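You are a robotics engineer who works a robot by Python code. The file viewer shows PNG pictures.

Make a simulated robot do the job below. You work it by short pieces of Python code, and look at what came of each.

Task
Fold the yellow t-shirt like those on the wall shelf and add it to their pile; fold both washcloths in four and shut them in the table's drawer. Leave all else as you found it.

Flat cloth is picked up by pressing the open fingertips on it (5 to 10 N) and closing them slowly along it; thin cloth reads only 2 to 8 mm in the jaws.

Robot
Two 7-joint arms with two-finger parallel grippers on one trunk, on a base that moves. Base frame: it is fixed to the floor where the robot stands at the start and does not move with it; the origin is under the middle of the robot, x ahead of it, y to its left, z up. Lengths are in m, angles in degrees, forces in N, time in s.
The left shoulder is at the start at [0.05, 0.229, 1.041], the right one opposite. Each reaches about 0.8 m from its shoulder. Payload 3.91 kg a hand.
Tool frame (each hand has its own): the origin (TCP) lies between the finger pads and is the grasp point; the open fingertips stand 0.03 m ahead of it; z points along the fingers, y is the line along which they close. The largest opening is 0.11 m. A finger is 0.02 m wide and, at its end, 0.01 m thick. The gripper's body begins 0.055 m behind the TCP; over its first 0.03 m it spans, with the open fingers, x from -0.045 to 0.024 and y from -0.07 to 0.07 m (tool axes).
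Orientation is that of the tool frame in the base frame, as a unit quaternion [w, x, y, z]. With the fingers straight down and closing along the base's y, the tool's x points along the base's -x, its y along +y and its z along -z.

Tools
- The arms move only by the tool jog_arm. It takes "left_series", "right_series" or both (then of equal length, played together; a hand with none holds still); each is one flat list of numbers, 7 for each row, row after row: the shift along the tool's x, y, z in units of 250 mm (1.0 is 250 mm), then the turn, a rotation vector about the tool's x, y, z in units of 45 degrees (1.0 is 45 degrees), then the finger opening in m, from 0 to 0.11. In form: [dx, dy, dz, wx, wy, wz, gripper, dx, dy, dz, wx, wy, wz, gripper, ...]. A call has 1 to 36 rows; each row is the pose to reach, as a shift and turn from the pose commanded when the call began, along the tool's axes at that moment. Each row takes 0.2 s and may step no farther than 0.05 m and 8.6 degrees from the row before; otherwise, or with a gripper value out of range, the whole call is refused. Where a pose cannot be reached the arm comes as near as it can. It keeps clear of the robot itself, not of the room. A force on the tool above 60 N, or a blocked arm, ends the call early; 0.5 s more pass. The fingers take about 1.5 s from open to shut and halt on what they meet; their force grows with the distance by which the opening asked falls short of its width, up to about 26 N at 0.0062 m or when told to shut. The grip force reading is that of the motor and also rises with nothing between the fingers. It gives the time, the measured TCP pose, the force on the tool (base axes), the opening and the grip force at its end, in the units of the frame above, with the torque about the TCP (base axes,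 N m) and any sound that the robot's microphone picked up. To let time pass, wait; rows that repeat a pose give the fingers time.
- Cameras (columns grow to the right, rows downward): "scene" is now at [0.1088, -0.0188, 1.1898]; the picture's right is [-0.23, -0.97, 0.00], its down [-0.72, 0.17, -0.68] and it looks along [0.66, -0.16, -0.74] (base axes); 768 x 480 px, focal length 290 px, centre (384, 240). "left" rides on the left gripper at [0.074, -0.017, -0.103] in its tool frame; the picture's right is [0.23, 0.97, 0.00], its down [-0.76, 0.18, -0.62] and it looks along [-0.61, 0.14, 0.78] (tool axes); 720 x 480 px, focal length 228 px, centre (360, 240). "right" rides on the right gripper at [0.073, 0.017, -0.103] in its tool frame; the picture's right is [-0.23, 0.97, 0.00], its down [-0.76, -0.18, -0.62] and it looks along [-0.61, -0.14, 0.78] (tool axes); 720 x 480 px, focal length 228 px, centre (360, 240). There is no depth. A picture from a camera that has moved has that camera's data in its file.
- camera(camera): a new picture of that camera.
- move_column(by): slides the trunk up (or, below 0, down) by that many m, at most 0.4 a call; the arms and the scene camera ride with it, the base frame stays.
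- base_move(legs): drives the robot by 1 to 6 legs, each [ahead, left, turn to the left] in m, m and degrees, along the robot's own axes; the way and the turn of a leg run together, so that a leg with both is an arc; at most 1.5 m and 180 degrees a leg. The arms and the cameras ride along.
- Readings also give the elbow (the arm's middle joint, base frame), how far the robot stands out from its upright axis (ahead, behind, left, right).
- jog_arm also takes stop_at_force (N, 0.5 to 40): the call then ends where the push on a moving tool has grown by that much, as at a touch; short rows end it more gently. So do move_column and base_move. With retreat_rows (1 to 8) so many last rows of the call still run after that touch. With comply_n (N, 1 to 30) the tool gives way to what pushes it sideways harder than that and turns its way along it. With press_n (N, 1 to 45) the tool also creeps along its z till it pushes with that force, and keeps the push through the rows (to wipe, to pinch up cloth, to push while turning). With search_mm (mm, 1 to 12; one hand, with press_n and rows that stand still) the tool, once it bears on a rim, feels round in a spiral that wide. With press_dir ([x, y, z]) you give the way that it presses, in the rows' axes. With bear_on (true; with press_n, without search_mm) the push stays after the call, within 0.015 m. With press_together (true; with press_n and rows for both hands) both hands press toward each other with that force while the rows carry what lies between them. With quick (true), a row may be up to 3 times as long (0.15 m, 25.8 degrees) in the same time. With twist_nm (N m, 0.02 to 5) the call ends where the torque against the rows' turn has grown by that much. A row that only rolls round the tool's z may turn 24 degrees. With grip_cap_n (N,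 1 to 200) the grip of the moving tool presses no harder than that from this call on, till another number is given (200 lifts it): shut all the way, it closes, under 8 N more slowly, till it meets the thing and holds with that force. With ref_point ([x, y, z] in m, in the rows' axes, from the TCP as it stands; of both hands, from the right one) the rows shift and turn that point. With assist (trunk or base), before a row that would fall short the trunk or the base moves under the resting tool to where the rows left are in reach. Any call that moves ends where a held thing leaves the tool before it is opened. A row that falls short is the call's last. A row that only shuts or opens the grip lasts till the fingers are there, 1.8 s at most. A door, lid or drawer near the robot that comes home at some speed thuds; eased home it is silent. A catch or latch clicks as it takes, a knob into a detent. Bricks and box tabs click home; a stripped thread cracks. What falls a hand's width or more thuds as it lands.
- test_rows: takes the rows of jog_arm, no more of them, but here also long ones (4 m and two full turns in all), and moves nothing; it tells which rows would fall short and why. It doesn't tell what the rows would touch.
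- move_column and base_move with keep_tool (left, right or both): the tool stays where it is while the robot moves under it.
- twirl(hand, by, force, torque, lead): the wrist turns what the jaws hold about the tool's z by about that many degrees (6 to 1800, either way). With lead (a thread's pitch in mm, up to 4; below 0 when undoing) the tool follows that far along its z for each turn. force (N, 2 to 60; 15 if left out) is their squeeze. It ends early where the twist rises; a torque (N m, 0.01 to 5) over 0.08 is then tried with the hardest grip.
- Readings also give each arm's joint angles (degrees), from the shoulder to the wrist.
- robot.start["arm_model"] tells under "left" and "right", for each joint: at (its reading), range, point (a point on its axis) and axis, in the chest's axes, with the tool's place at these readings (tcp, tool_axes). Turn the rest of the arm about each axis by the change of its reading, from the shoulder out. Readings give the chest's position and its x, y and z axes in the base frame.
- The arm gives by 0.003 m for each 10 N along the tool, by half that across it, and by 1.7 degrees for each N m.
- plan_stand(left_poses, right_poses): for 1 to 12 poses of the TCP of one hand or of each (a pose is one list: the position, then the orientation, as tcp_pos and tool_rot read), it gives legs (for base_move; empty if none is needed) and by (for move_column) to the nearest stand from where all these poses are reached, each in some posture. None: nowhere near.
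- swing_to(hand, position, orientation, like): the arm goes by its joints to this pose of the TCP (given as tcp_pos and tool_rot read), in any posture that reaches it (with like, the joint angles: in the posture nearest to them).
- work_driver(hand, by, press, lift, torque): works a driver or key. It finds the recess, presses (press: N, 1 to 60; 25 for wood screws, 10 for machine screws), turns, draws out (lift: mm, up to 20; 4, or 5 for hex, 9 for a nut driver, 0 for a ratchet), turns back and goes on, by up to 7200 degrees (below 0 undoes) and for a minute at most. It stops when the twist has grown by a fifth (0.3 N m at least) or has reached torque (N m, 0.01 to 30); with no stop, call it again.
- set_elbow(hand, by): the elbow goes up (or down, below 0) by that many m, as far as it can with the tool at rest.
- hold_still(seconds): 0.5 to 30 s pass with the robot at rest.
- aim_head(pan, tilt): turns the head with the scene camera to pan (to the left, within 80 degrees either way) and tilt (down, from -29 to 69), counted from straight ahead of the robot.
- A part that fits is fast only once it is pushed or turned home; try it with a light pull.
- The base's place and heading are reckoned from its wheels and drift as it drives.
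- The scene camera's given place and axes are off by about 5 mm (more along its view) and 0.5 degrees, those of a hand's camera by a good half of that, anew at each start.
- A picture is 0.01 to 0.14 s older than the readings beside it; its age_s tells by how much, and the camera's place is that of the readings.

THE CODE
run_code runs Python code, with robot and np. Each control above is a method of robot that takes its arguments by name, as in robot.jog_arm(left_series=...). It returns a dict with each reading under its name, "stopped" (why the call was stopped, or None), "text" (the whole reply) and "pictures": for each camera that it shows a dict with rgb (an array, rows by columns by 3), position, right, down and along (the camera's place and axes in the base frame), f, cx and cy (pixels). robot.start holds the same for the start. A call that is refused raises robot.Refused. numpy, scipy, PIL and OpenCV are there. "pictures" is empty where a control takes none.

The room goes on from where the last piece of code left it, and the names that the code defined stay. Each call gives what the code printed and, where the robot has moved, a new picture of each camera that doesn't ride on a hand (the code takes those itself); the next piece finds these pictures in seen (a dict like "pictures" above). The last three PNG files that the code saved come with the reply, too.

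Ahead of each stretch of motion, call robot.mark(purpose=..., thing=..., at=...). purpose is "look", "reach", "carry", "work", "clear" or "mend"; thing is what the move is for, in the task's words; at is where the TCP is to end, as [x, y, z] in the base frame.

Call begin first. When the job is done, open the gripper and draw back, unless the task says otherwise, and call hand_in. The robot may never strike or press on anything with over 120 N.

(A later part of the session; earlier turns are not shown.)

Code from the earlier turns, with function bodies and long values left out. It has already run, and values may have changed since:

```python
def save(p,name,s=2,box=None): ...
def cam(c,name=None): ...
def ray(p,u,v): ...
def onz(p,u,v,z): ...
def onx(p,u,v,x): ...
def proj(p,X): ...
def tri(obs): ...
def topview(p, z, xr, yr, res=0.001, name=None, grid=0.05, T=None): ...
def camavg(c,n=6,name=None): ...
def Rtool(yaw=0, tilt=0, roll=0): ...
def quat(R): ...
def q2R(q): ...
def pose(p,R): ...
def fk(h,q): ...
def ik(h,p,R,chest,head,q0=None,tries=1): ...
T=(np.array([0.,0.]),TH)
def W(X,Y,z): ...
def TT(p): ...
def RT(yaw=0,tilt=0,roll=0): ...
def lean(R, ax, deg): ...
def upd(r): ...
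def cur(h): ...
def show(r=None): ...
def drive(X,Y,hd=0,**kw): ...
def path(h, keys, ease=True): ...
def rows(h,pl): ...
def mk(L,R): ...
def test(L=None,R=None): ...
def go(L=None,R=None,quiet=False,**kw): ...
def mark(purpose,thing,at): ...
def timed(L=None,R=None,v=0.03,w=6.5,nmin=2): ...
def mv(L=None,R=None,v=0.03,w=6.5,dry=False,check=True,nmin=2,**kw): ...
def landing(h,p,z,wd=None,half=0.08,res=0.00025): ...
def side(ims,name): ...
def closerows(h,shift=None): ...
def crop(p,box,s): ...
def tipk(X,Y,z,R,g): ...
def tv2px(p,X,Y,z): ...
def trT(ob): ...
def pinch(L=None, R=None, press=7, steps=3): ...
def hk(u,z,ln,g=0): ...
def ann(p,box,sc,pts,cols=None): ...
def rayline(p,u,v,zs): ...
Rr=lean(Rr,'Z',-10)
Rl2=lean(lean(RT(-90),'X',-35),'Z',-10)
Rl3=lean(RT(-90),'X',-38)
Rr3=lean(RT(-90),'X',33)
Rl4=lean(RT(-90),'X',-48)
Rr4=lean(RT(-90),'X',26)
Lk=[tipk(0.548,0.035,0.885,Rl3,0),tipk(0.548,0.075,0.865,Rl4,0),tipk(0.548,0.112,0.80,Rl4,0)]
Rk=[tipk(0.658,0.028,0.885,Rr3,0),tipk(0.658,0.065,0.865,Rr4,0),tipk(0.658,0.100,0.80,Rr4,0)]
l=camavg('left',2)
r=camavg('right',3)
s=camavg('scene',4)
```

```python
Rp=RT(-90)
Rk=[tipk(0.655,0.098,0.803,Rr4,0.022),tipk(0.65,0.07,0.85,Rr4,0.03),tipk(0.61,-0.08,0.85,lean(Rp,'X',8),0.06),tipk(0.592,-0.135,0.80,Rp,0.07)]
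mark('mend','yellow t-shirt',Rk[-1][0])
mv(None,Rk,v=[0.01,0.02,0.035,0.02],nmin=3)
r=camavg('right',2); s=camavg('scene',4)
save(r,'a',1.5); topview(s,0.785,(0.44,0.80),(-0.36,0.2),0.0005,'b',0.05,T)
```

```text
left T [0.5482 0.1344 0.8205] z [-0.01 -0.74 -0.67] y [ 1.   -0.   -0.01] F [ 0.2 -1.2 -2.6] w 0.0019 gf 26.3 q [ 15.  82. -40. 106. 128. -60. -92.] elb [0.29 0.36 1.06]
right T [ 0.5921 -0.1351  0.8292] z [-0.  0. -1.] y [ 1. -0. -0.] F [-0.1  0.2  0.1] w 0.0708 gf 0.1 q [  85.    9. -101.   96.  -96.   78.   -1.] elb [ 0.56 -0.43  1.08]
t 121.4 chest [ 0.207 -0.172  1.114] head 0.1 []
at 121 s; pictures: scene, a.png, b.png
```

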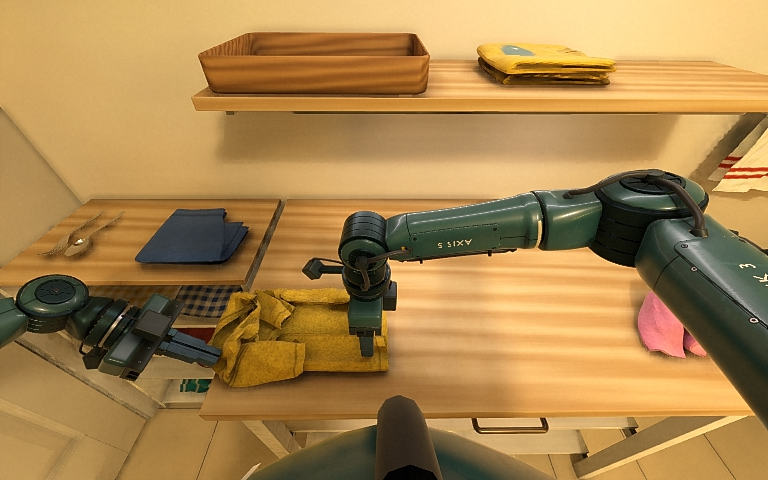

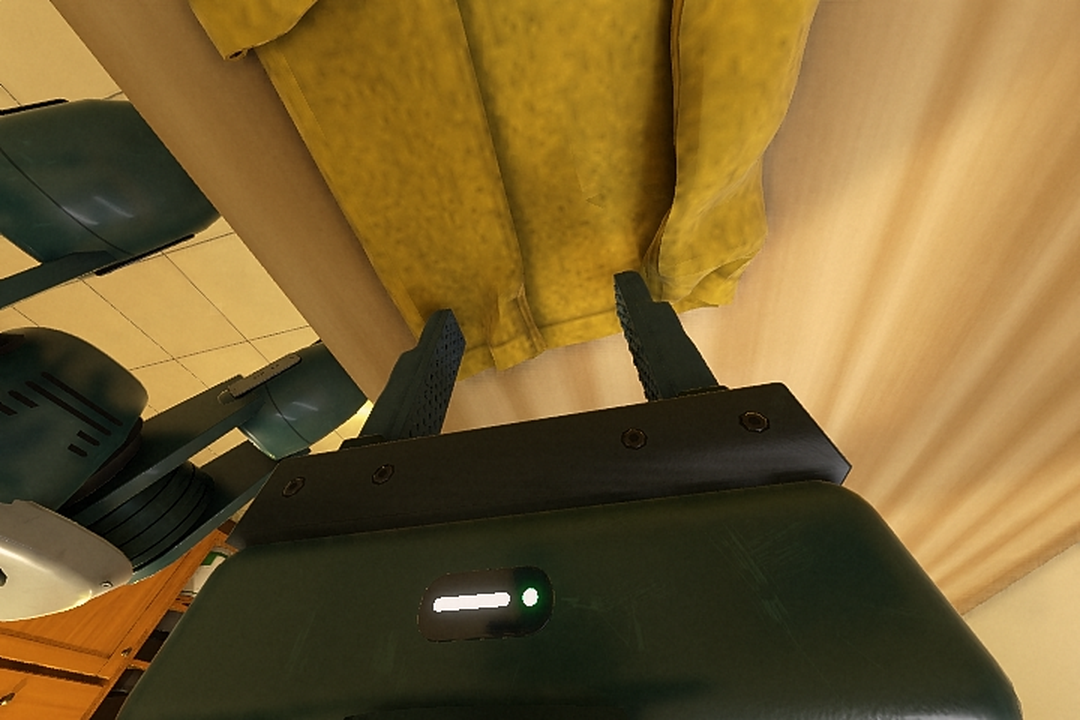

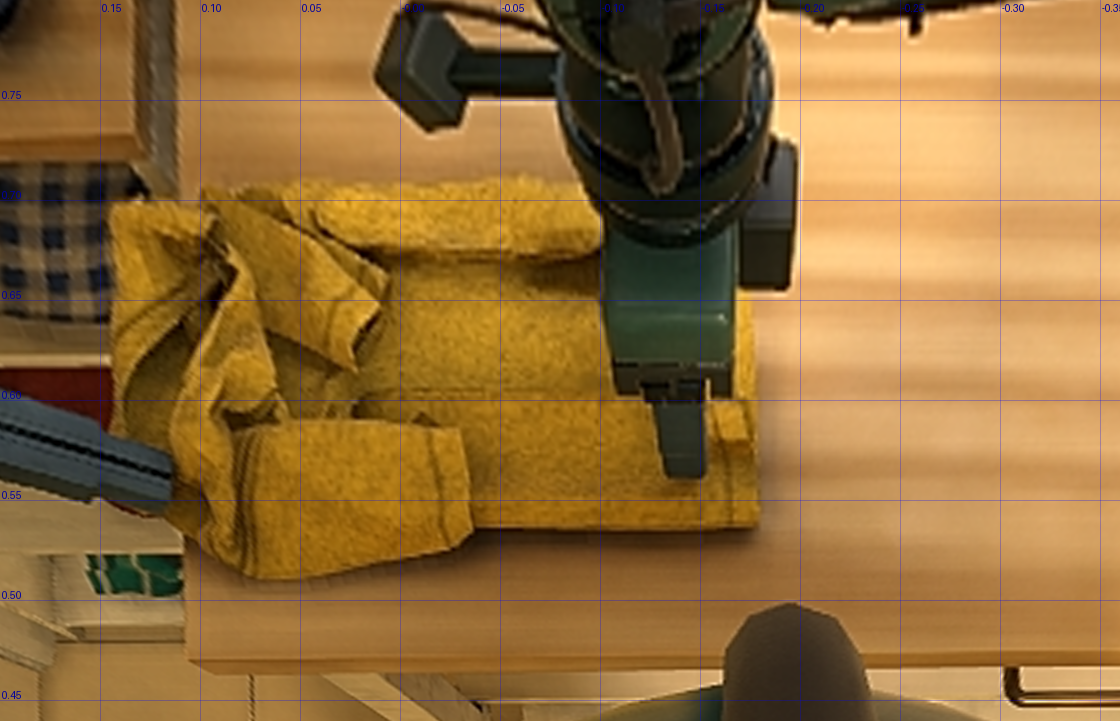

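```python
Rp=lean(RT(-90),'Y',1.5)
p=tipk(0.592,-0.135,0.784,Rp,0.07)[0]
go(None,[(3,p,Rp,0.07),(3,None,None,0.07),(8,p+W(0,-0.075,0),Rp,0.07)],press_n=6)
r=camavg('right',2); s=camavg('scene',4)
save(r,'a',1.5); topview(s,0.785,(0.44,0.80),(-0.36,0.2),0.0005,'b',0.05,T)
```

```text
left T [0.5474 0.1335 0.8199] z [-0.   -0.75 -0.67] y [ 1.   -0.   -0.01] F [ 0.4 -3.4 -2.3] w 0.0019 gf 26.1 q [ 15.  82. -40. 106. 128. -60. -92.] elb [0.29 0.36 1.06]
right T [ 0.593  -0.207   0.8118] z [-0.02  0.01 -1.  ] y [ 1.   -0.   -0.02] F [-0.2  4.   6.7] w 0.0703 gf 0.0 q [  84.   22. -104.  104.  -98.   76.   -6.] elb [ 0.55 -0.5   1.08]
t 125.0 chest [ 0.207 -0.172  1.114] head 0.1 []
at 125 s; pictures: scene, a.png, b.png
```

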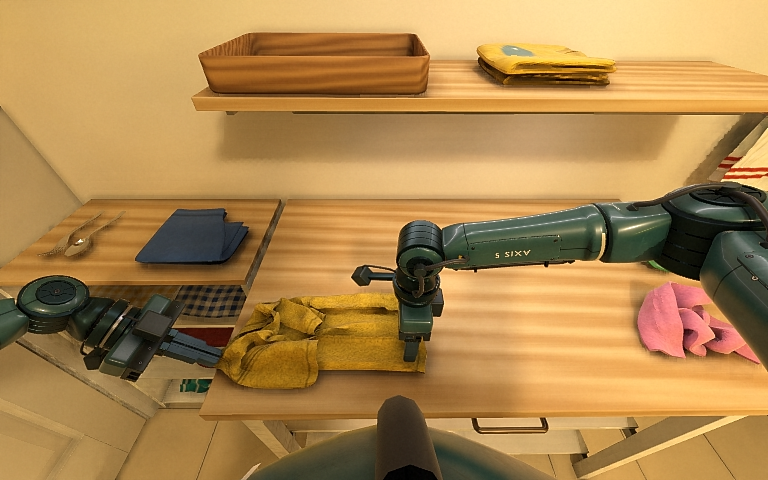

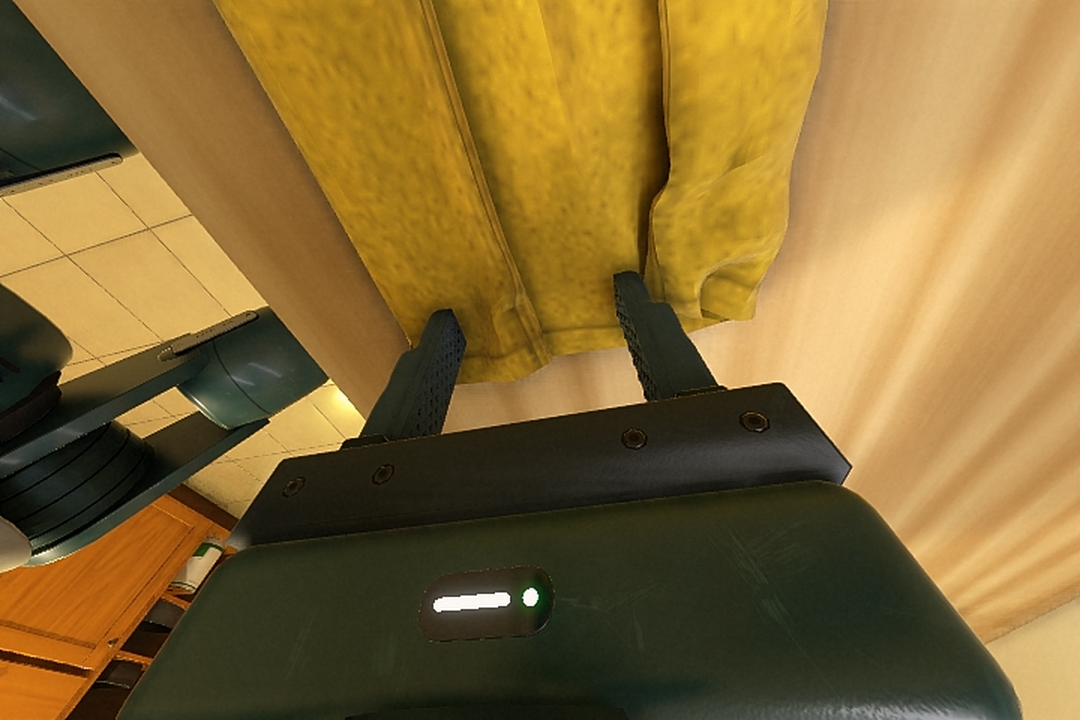

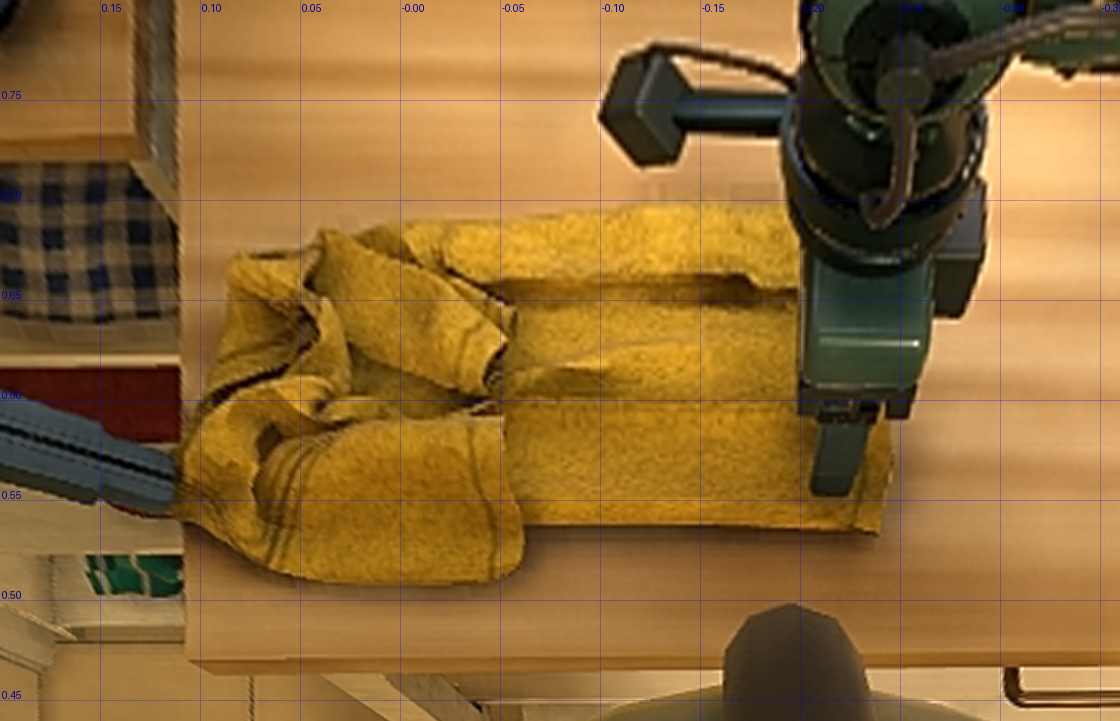

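```python
Rk=[tipk(0.593,-0.207,0.80,RT(-90),0.07),tipk(0.59,-0.24,0.835,lean(RT(-90),'X',20),0.04),tipk(0.59,-0.27,0.83,lean(RT(-90),'X',32),0.035)]
Lk=[tipk(0.548,0.112,0.802,Rl4,0.02),tipk(0.555,0.125,0.87,lean(RT(-90),'X',-40),0.03),tipk(0.62,-0.06,0.90,lean(RT(-90),'X',-32),0.035)]
mark('mend','yellow t-shirt',Rk[-1][0])
mv(Lk,Rk,v=[0.01,0.025,0.03],nmin=3)
l=camavg('left',3); r=camavg('right',3); s=camavg('scene',4)
save(r,'a',3,(150,0,570,300)); save(l,'c',3,(150,0,570,300)); topview(s,0.785,(0.44,0.80),(-0.36,0.2),0.0005,'b',0.05,T)
```

```text
left T [ 0.621  -0.043   0.9255] z [-0.   -0.53 -0.85] y [ 1. -0. -0.] F [-0.3 -0.4 -2.3] w 0.0338 gf 0.1 q [ 51.  47. -47. 114.  89. -85. -34.] elb [0.44 0.27 0.99]
right T [ 0.5901 -0.2883  0.8537] z [-0.    0.52 -0.86] y [ 1.   -0.   -0.01] F [-0.   0.3  0. ] w 0.0341 gf 0.0 q [ 76.  55. -93. 118. -87.  54. -32.] elb [ 0.44 -0.64  1.07]
t 128.3 chest [ 0.207 -0.172  1.113] head 0.1 []
at 128 s; pictures: scene, a.png, c.png, b.png
```

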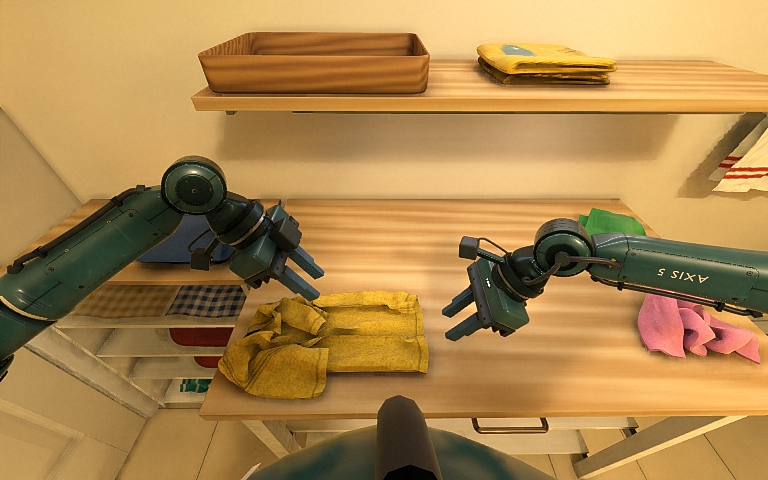

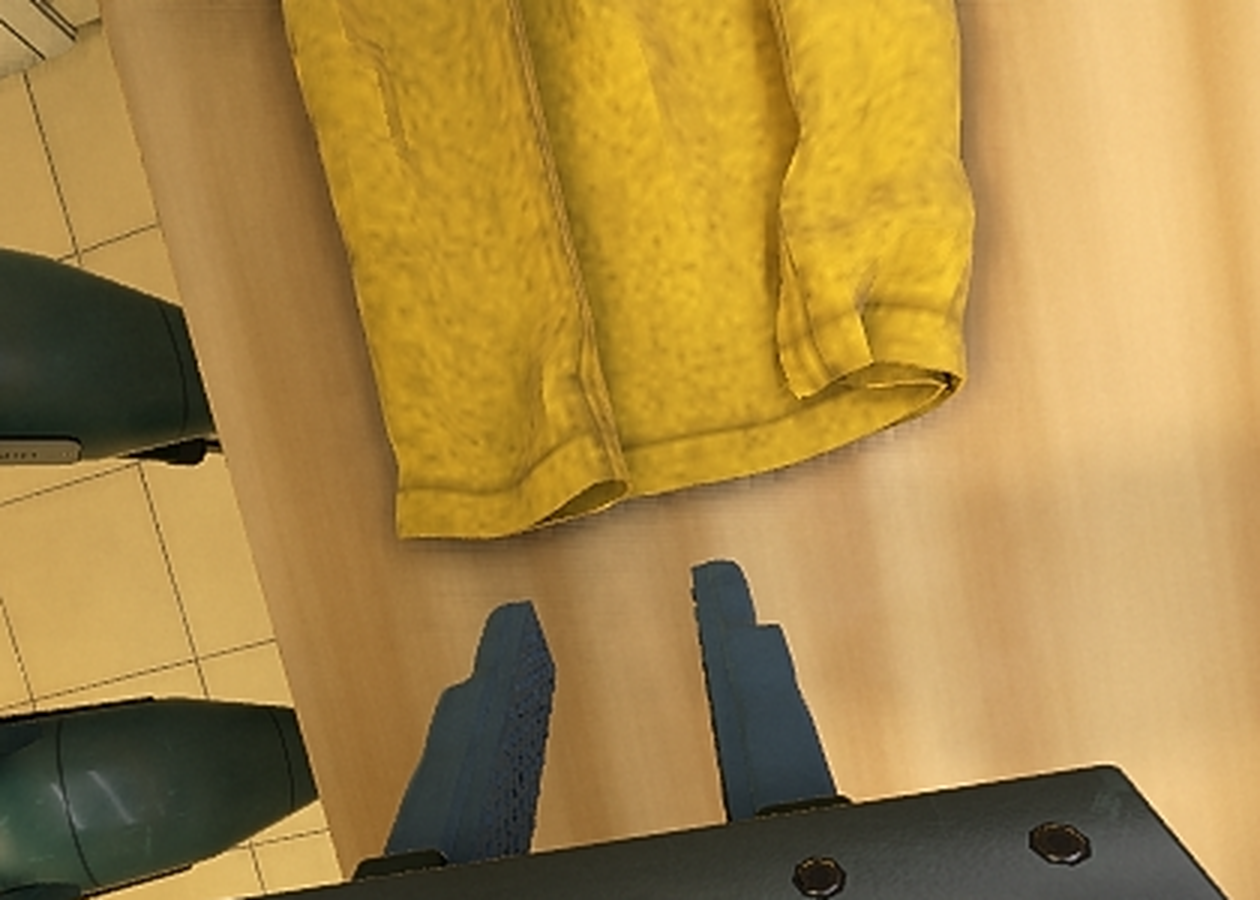

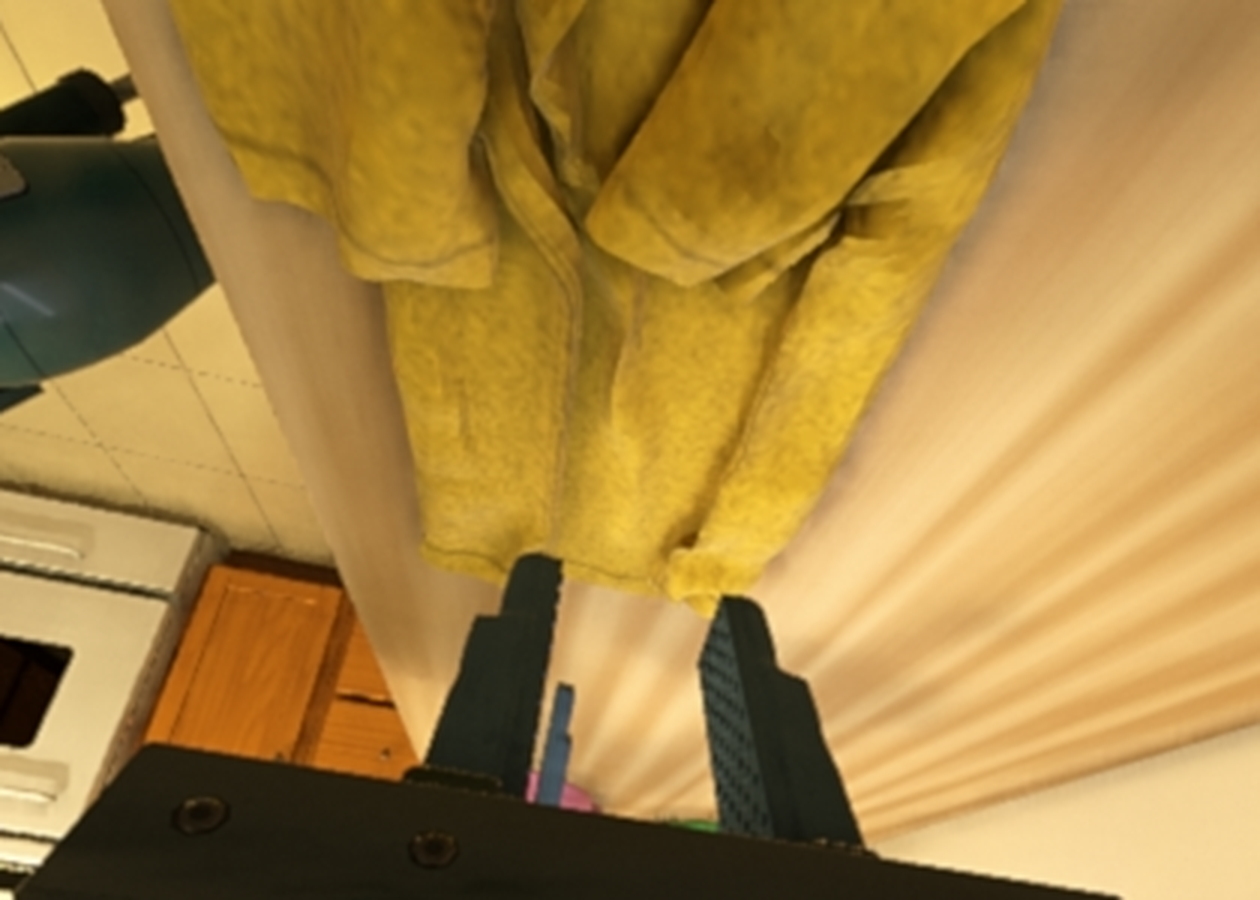

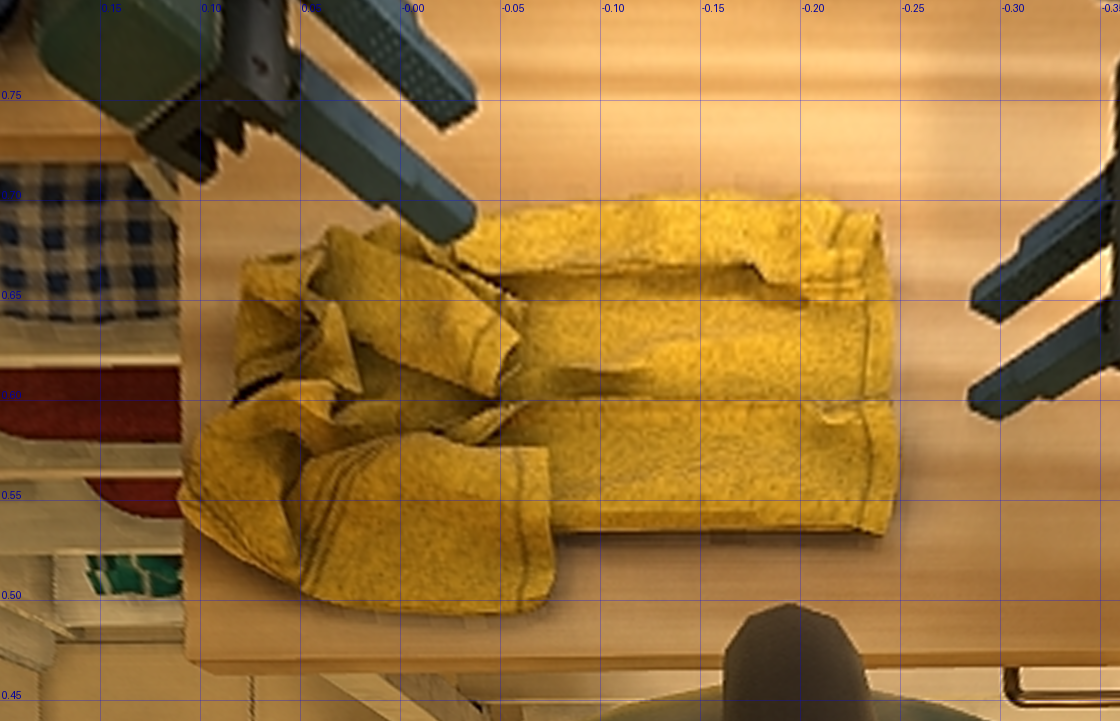

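```python
cn=TT(onz(r,359.3,162.3,0.788)); cf=TT(onz(r,416.7,132.7,0.792)); print(cn,cf)
Rn=lean(lean(RT(-90),'X',8),'Y',-4)
Rk=[tipk(cn[0]-0.008,cn[1]+0.008,0.80,Rn,0.032)]
mv(None,Rk,v=0.015)
pinch(None,(tipk(cn[0]-0.009,cn[1]+0.011,0.786,Rn,0)[0],Rn,[-0.0135,0,0]),press=4)
p,R_=cur('right')
mv(None,[(p+W(-0.008,0,0.035),R_,0)],v=0.012)
r=camavg('right',3); s=camavg('scene',4)
save(r,'a',3,(150,0,570,300)); save(s,'b',6,(300,260,480,400))
```

```text
[ 0.5915 -0.2378  0.788 ] [ 0.6392 -0.227   0.792 ]
left T [ 0.6207 -0.0429  0.9257] z [-0.   -0.53 -0.85] y [ 1. -0. -0.] F [-0.1 -0.8 -1.8] w 0.0338 gf 0.0 q [ 51.  47. -46. 114.  89. -85. -34.] elb [0.44 0.27 0.99]
right T [ 0.5817 -0.234   0.8301] z [ 0.07  0.14 -0.99] y [1.   0.01 0.07] F [-0.1  0.   0.2] w 0.031 gf 0.1 q [  83.   33. -101.  117. -106.   71.   -4.] elb [ 0.53 -0.55  1.08]
t 130.2 chest [ 0.207 -0.172  1.114] head 0.1 []
left T [ 0.6205 -0.0429  0.9256] z [-0.   -0.53 -0.85] y [ 1. -0. -0.] F [-0.1 -0.5 -1.9] w 0.0338 gf 0.1 q [ 51.  47. -47. 114.  89. -85. -34.] elb [0.44 0.27 0.99]
right T [ 0.5805 -0.2303  0.8148] z [ 0.07  0.14 -0.99] y [ 1.   -0.    0.07] F [-0.2 -0.5  3.8] w 0.031 gf 0.1 q [  81.   32. -102.  115. -108.   70.   -3.] elb [ 0.53 -0.55  1.07]
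t 131.8 chest [ 0.207 -0.172  1.114] head 0.1 []
left T [ 0.6206 -0.0428  0.9257] z [-0.   -0.53 -0.85] y [ 1. -0. -0.] F [-0.2 -0.6 -1.8] w 0.0338 gf 0.1 q [ 51.  47. -46. 114.  89. -85. -34.] elb [0.44 0.27 0.99]
right T [ 0.5675 -0.2297  0.8138] z [ 0.07  0.14 -0.99] y [ 1.   -0.    0.07] F [0.8 0.9 3.8] w 0.0038 gf 10.1 q [  81.   32. -102.  118. -109.   70.   -1.] elb [ 0.53 -0.55  1.07]
t 133.4 chest [ 0.207 -0.172  1.114] head 0.1 []
left T [ 0.6206 -0.0429  0.9258] z [-0.   -0.53 -0.85] y [ 1. -0. -0.] F [-0.1 -0.8 -1.8] w 0.0338 gf 0.1 q [ 51.  47. -46. 114.  89. -85. -34.] elb [0.44 0.27 0.99]
right T [ 0.5586 -0.2304  0.8475] z [ 0.07  0.14 -0.99] y [ 1.   -0.    0.07] F [-0.2  0.4 -0.1] w 0.0038 gf 9.5 q [  84.   33. -100.  122. -105.   74.    1.] elb [ 0.53 -0.55  1.08]
t 134.4 chest [ 0.207 -0.172  1.114] head 0.1 []
at 135 s; pictures: scene, a.png, b.png
```

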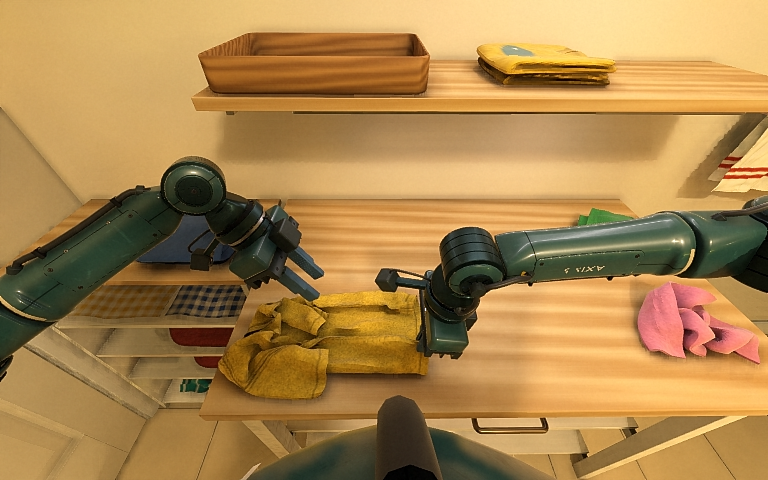

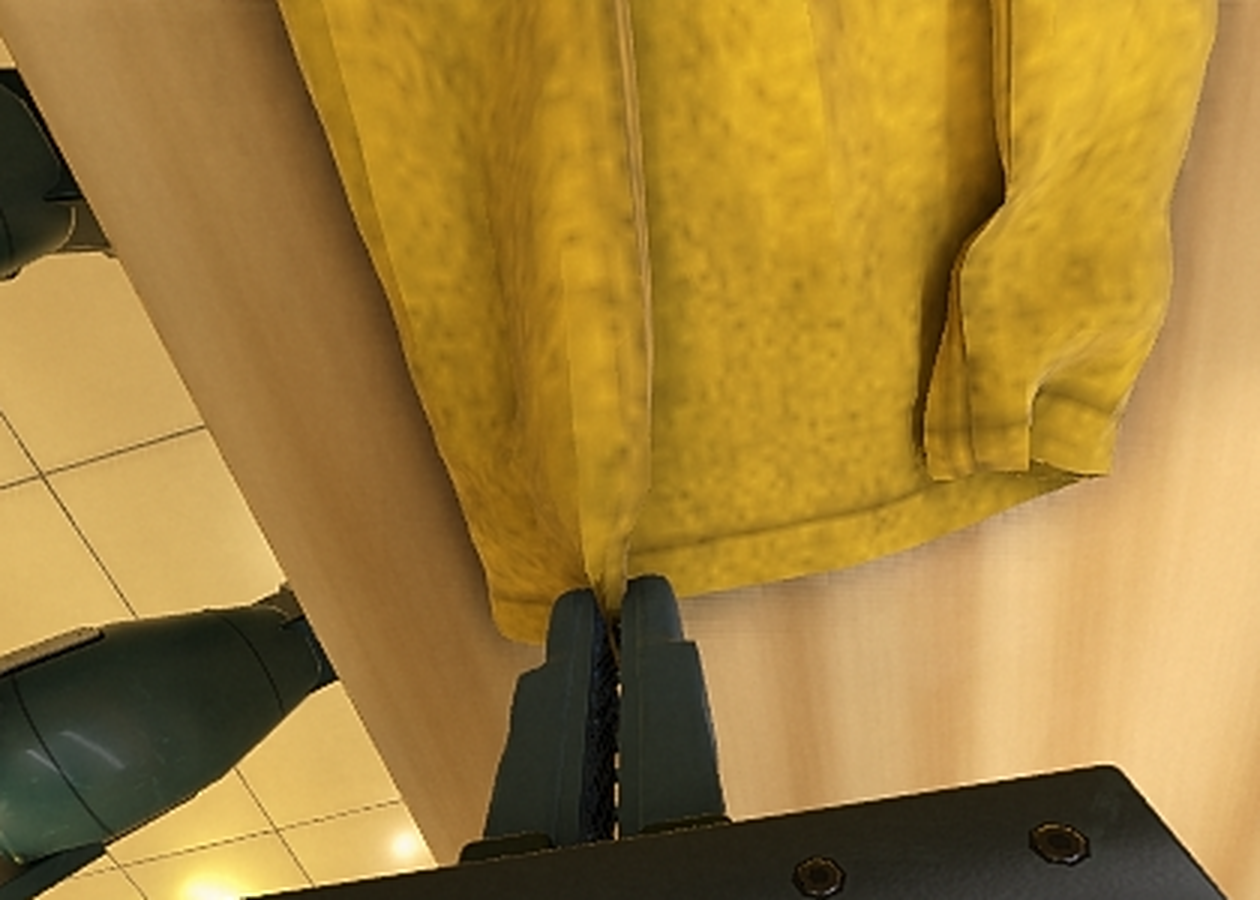

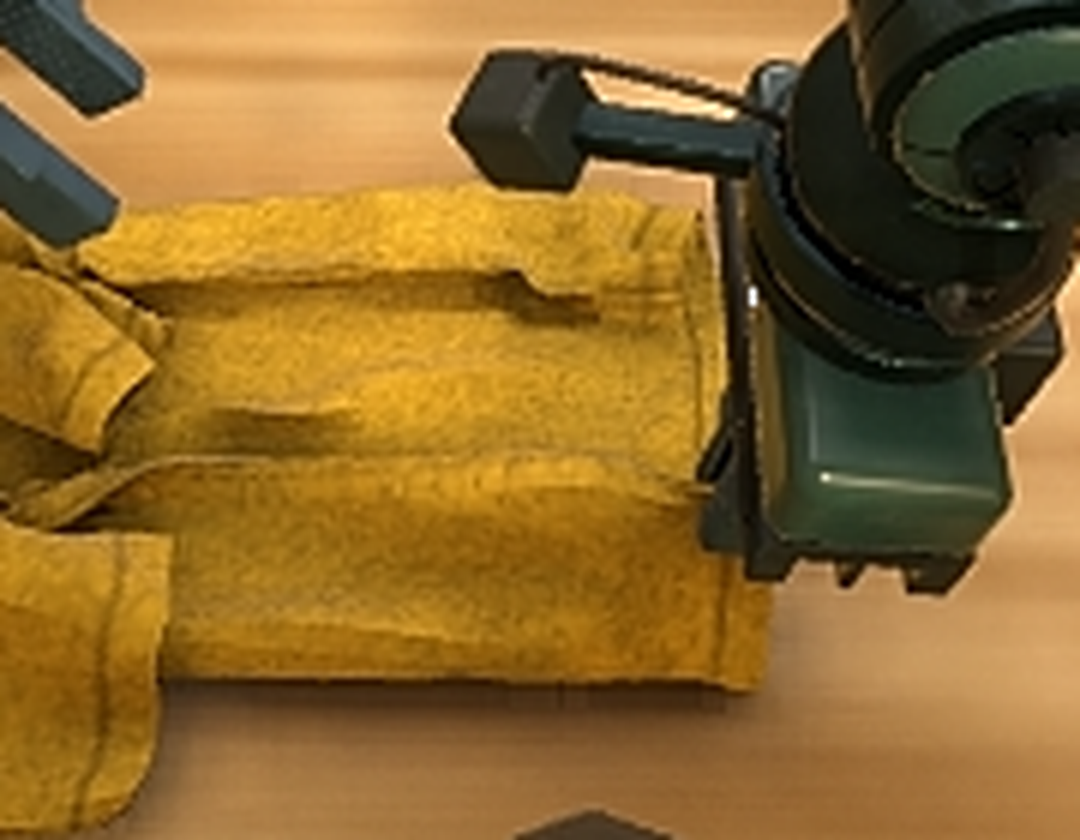

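```python
cf=TT(onz(r,150+930/3,478/3,0.792)); print(cf)
Rf=lean(lean(RT(-90),'X',-18),'Y',3)
Rn2=lean(lean(RT(-90),'X',32),'Y',-6)
Rk=[tipk(0.532,-0.230,0.822,lean(lean(RT(-90),'X',24),'Y',-6),0),tipk(0.508,-0.232,0.808,Rn2,0)]
Lk=[tipk(0.648,-0.16,0.85,lean(RT(-90),'X',-24),0.034),tipk(cf[0]+0.008,cf[1]+0.014,0.808,Rf,0.034)]
mv(Lk,Rk,v=[0.025,0.016])
l=camavg('left',3); r=camavg('right',3)
side([crop(l,(200,20,560,280),2.2),landing('left',l,0.79)],'a')
```

```text
[ 0.6371 -0.22    0.792 ]
left T [ 0.6476 -0.1961  0.8367] z [-0.05 -0.31 -0.95] y [ 1.    0.   -0.05] F [-0.2  0.  -1. ] w 0.0338 gf 0.0 q [ 58.  16. -66.  91.  68. -88. -23.] elb [0.52 0.12 0.96]
right T [ 0.5055 -0.2477  0.8329] z [ 0.09  0.53 -0.84] y [ 0.99 -0.    0.11] F [-0.2  0.2  0. ] w 0.0038 gf 10.1 q [  71.   54. -100.  136. -119.   49.   -6.] elb [ 0.44 -0.64  1.05]
t 136.8 chest [ 0.207 -0.172  1.114] head 0.1 []
at 137 s; pictures: scene, a.png
```

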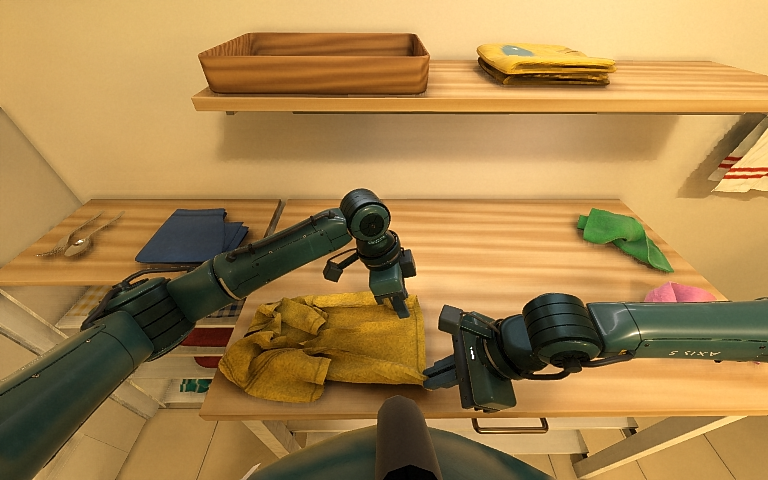

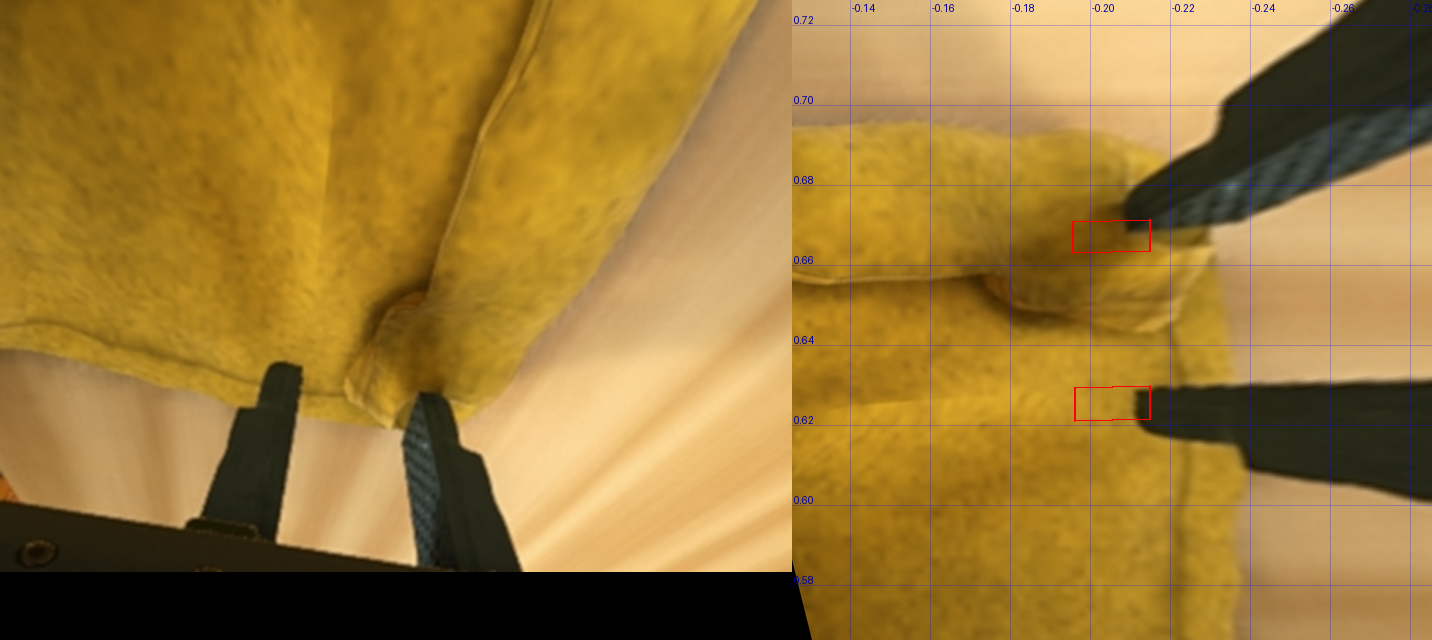

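```python
pinch((tipk(0.652,-0.210,0.788,Rf,0)[0],Rf,[0.0145,0,0]),None,press=4)
p,R_=cur('left')
mv([(p+W(0.015,-0.003,0.035),R_,0)],None,v=0.012)
l=camavg('left',3); r=camavg('right',3)
side([crop(l,(200,20,560,280),2.2),crop(r,(200,20,600,280),2.2)],'a')
```

```text
left T [ 0.653  -0.2026  0.8143] z [-0.04 -0.31 -0.95] y [ 1.    0.   -0.04] F [ 0.1 -0.5  4.3] w 0.0338 gf 0.0 q [ 57.  14. -67.  88.  66. -85. -25.] elb [0.52 0.12 0.95]
right T [ 0.5051 -0.2475  0.8324] z [ 0.09  0.53 -0.84] y [ 0.99 -0.    0.11] F [ 0.   0.1 -0.1] w 0.0038 gf 10.5 q [  71.   54. -100.  136. -119.   49.   -6.] elb [ 0.44 -0.64  1.05]
t 138.3 chest [ 0.207 -0.172  1.114] head 0.1 []
left T [ 0.6677 -0.2028  0.8136] z [-0.05 -0.31 -0.95] y [ 1.   -0.   -0.05] F [-1.4 -1.3  3.2] w 0.0034 gf 3.4 q [ 58.  13. -67.  84.  68. -85. -28.] elb [0.52 0.11 0.96]
right T [ 0.5051 -0.2475  0.8327] z [ 0.09  0.53 -0.84] y [ 0.99 -0.    0.11] F [-0.1  0.1  0.1] w 0.0038 gf 9.7 q [  71.   54. -100.  136. -119.   49.   -6.] elb [ 0.44 -0.64  1.05]
t 140.1 chest [ 0.206 -0.172  1.114] head 0.1 []
left T [ 0.6824 -0.2051  0.8467] z [-0.05 -0.3  -0.95] y [ 1.   -0.   -0.05] F [-0.1 -0.5 -1.4] w 0.0024 gf 26.1 q [ 61.  11. -65.  81.  70. -88. -28.] elb [0.53 0.1  0.97]
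right T [ 0.5054 -0.2476  0.8326] z [ 0.09  0.53 -0.84] y [ 0.99 -0.    0.11] F [ 0.   0.1 -0.1] w 0.0038 gf 10.2 q [  71.   54. -100.  136. -119.   49.   -6.] elb [ 0.44 -0.64  1.05]
t 141.2 chest [ 0.207 -0.172  1.114] head 0.1 []
at 141 s; pictures: scene, a.png
```

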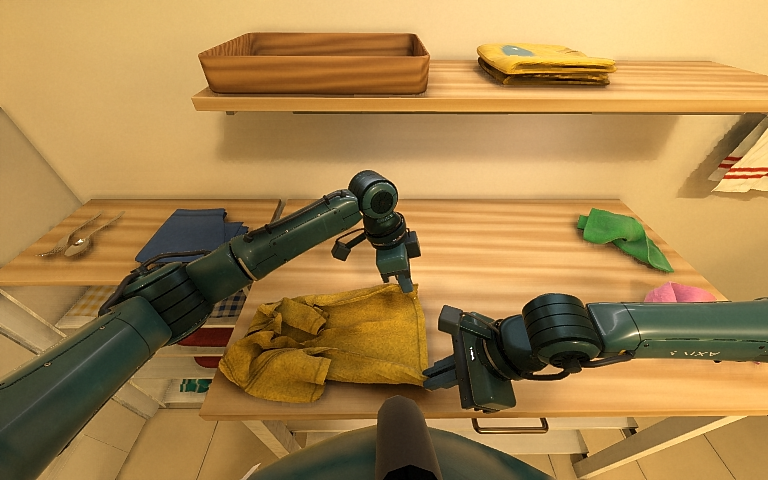

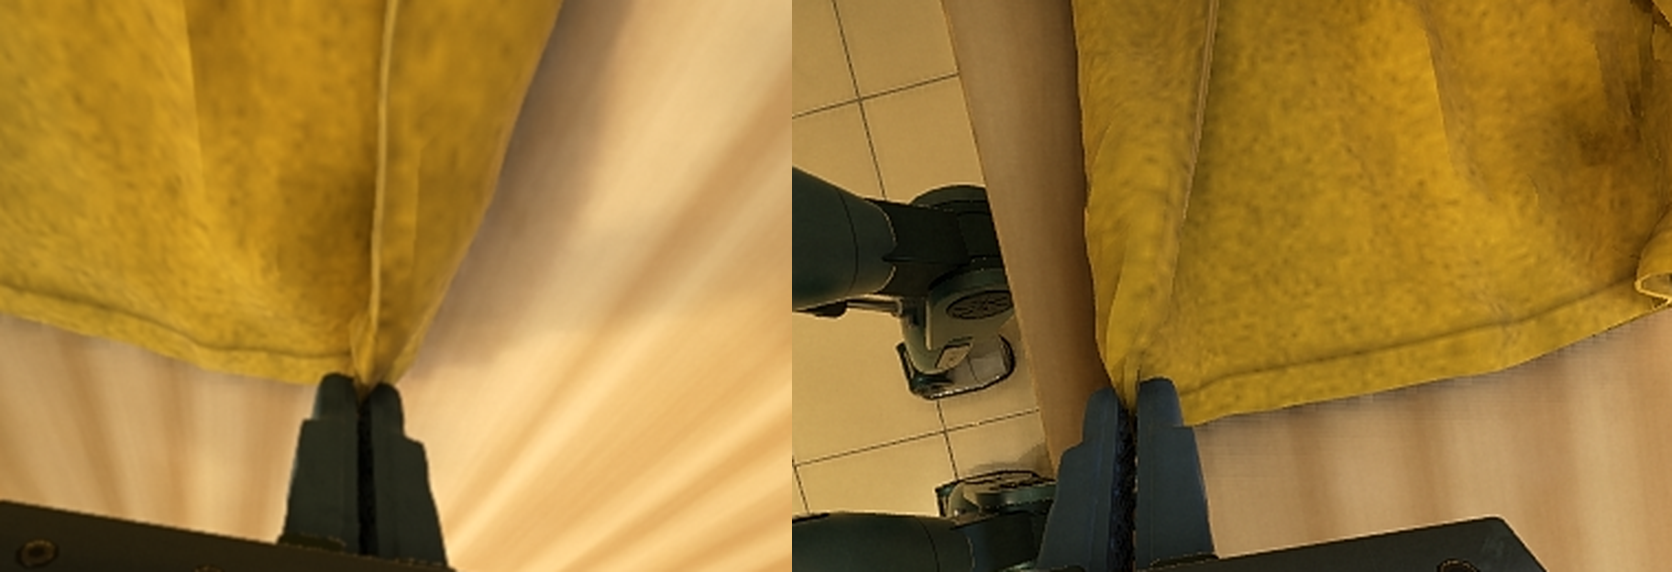

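```python
Lk=[tipk(0.715,-0.195,0.87,lean(RT(-78),'X',-18),0),tipk(0.675,-0.115,0.97,RT(-42,22),0),tipk(0.575,-0.052,1.07,RT(0,45),0)]
Rk=[tipk(0.495,-0.245,0.87,lean(RT(-78),'X',22),0),tipk(0.512,-0.285,0.97,lean(RT(-42,15),'X',12),0),tipk(0.575,-0.292,1.07,RT(0,45),0)]
mark('mend','yellow t-shirt',Rk[-1][0]+np.array([0,0,0.16]))
mv(Lk,Rk,v=0.025,w=7)
r=upd(robot.move_column(by=0.16)); show(r)
s=camavg('scene',4); save(s,'a',3,(220,130,560,440))
l=camavg('left',2); r=camavg('right',2); side([crop(l,(0,0,720,330),1.1),crop(r,(0,0,720,330),1.1)],'b')
```

```text
left T [ 0.555  -0.0531  1.0916] z [ 0.71  0.   -0.71] y [0. 1. 0.] F [ 0.5  0.8 -1.2] w 0.0024 gf 25.9 q [ 102.   37.  -69.  144.   74. -110.   99.] elb [0.51 0.23 1.17]
right T [ 0.5552 -0.2908  1.0916] z [ 0.71 -0.   -0.71] y [0. 1. 0.] F [-0.2  0.6 -0.1] w 0.0038 gf 9.9 q [ 120.   40.  -86.  144. -101.   96.  -77.] elb [ 0.47 -0.59  1.24]
t 145.5 chest [ 0.207 -0.172  1.114] head 0.1 []
left T [ 0.5549 -0.0533  1.2507] z [ 0.71  0.01 -0.71] y [-0.01  1.    0.  ] F [ 0.3  1.5 -1.4] w 0.0024 gf 26.3 q [ 102.   37.  -69.  144.   74. -110.   99.] elb [0.51 0.23 1.33]
right T [ 0.5557 -0.2904  1.2514] z [ 0.7  -0.   -0.71] y [0.01 1.   0.  ] F [ 0.   0.5 -0.2] w 0.0038 gf 9.9 q [ 121.   40.  -86.  144. -101.   96.  -77.] elb [ 0.47 -0.59  1.4 ]
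t 148.2 chest [ 0.207 -0.172  1.273] head 0.1 []
at 150 s; pictures: scene, a.png, b.png
```

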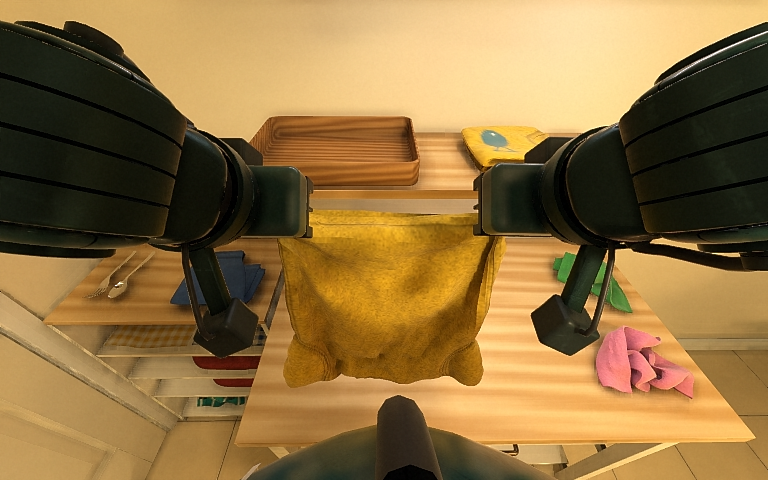

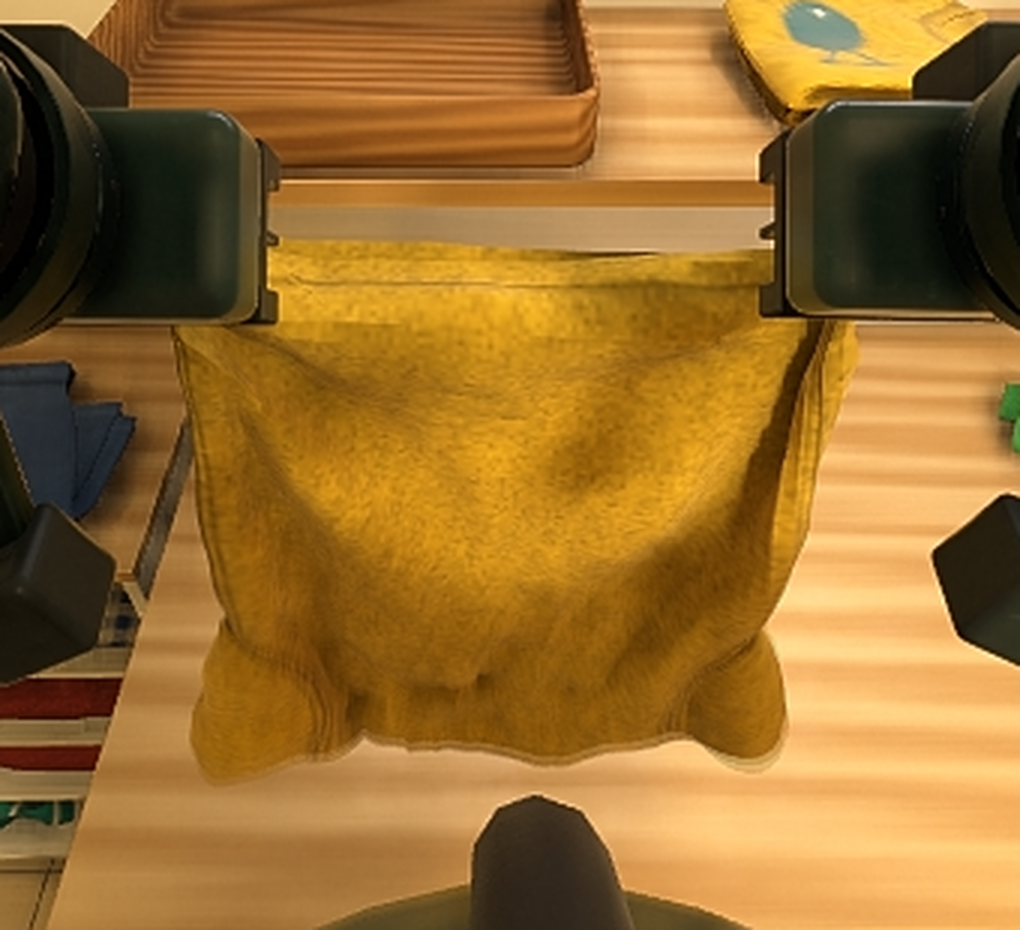

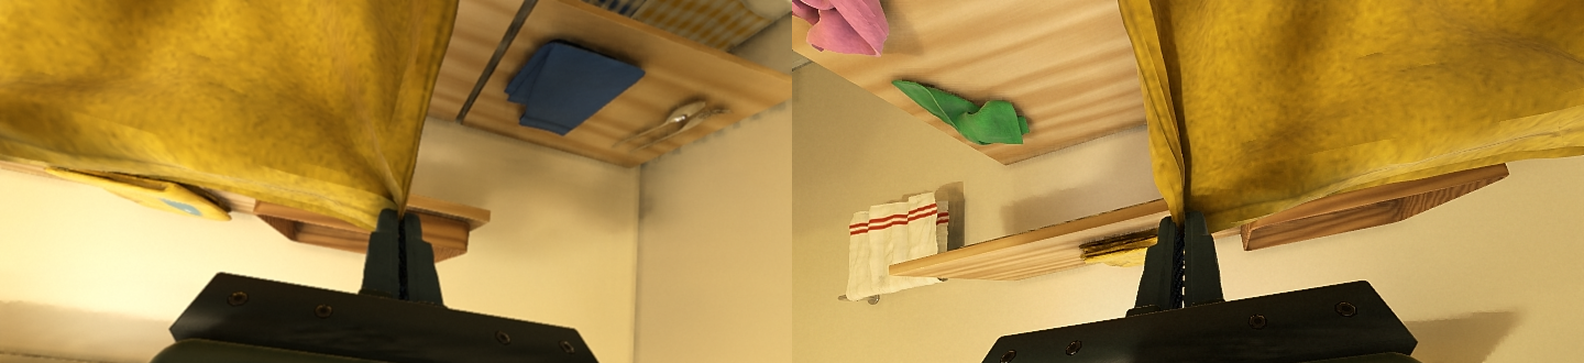

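```python
mark('mend','yellow t-shirt',W(0.83,-0.41,0.82))
r=drive(0.03,-0.29,0.1); show(r)
r=upd(robot.move_column(by=-0.18)); show(r)
YC=-0.29; hw=0.122
Lk=[tipk(0.43,YC+hw,0.93,RT(0,32),0),tipk(0.50,YC+hw,0.845,RT(0,22),0),tipk(0.66,YC+hw,0.812,RT(0,22),0)]
Rk=[tipk(0.43,YC-hw,0.93,RT(0,32),0),tipk(0.50,YC-hw,0.845,RT(0,22),0),tipk(0.66,YC-hw,0.812,RT(0,22),0)]
mv(Lk,Rk,v=0.025)
s=camavg('scene',2); save(s,'a',2)
```

```text
left T [ 0.3791 -0.1734  1.2516] z [ 0.71  0.01 -0.71] y [-0.01  1.    0.  ] F [ 0.3  1.4 -1.4] w 0.0024 gf 25.6 q [ 102.   37.  -69.  144.   74. -110.   99.] elb [0.33 0.11 1.34]
right T [ 0.3802 -0.4106  1.2522] z [ 0.71 -0.   -0.71] y [0. 1. 0.] F [-0.1  0.5 -0.2] w 0.0038 gf 9.8 q [ 121.   40.  -86.  144. -101.   96.  -77.] elb [ 0.3  -0.71  1.4 ]
t 152.2 chest [ 0.031 -0.292  1.273] head 0.1 []
left T [ 0.3794 -0.1739  1.0715] z [ 0.71  0.01 -0.71] y [-0.01  1.    0.  ] F [ 0.4  1.9 -1.2] w 0.0024 gf 26.0 q [ 102.   37.  -69.  144.   74. -111.   99.] elb [0.33 0.11 1.16]
right T [ 0.3805 -0.4105  1.0727] z [ 0.71 -0.   -0.71] y [0. 1. 0.] F [-0.2  0.5 -0.1] w 0.0038 gf 10.4 q [ 121.   40.  -86.  144. -101.   96.  -78.] elb [ 0.3  -0.71  1.22]
t 155.2 chest [ 0.031 -0.292  1.093] head 0.1 []
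left T [ 0.6485 -0.1675  0.8401] z [ 0.38 -0.   -0.93] y [0. 1. 0.] F [-0.7  0.3 -0.3] w 0.0024 gf 26.3 q [ 81.  24. -90.  73.  66. -70.  53.] elb [0.37 0.05 1.05]
right T [ 0.648  -0.4119  0.839 ] z [ 0.38  0.   -0.93] y [-0.  1. -0.] F [-0.1  0.6  0.1] w 0.0038 gf 10.1 q [  88.   23. -102.   74. -107.   64. -123.] elb [ 0.37 -0.62  1.08]
t 160.0 chest [ 0.031 -0.292  1.094] head 0.1 []
at 160 s; pictures: scene, a.png
```

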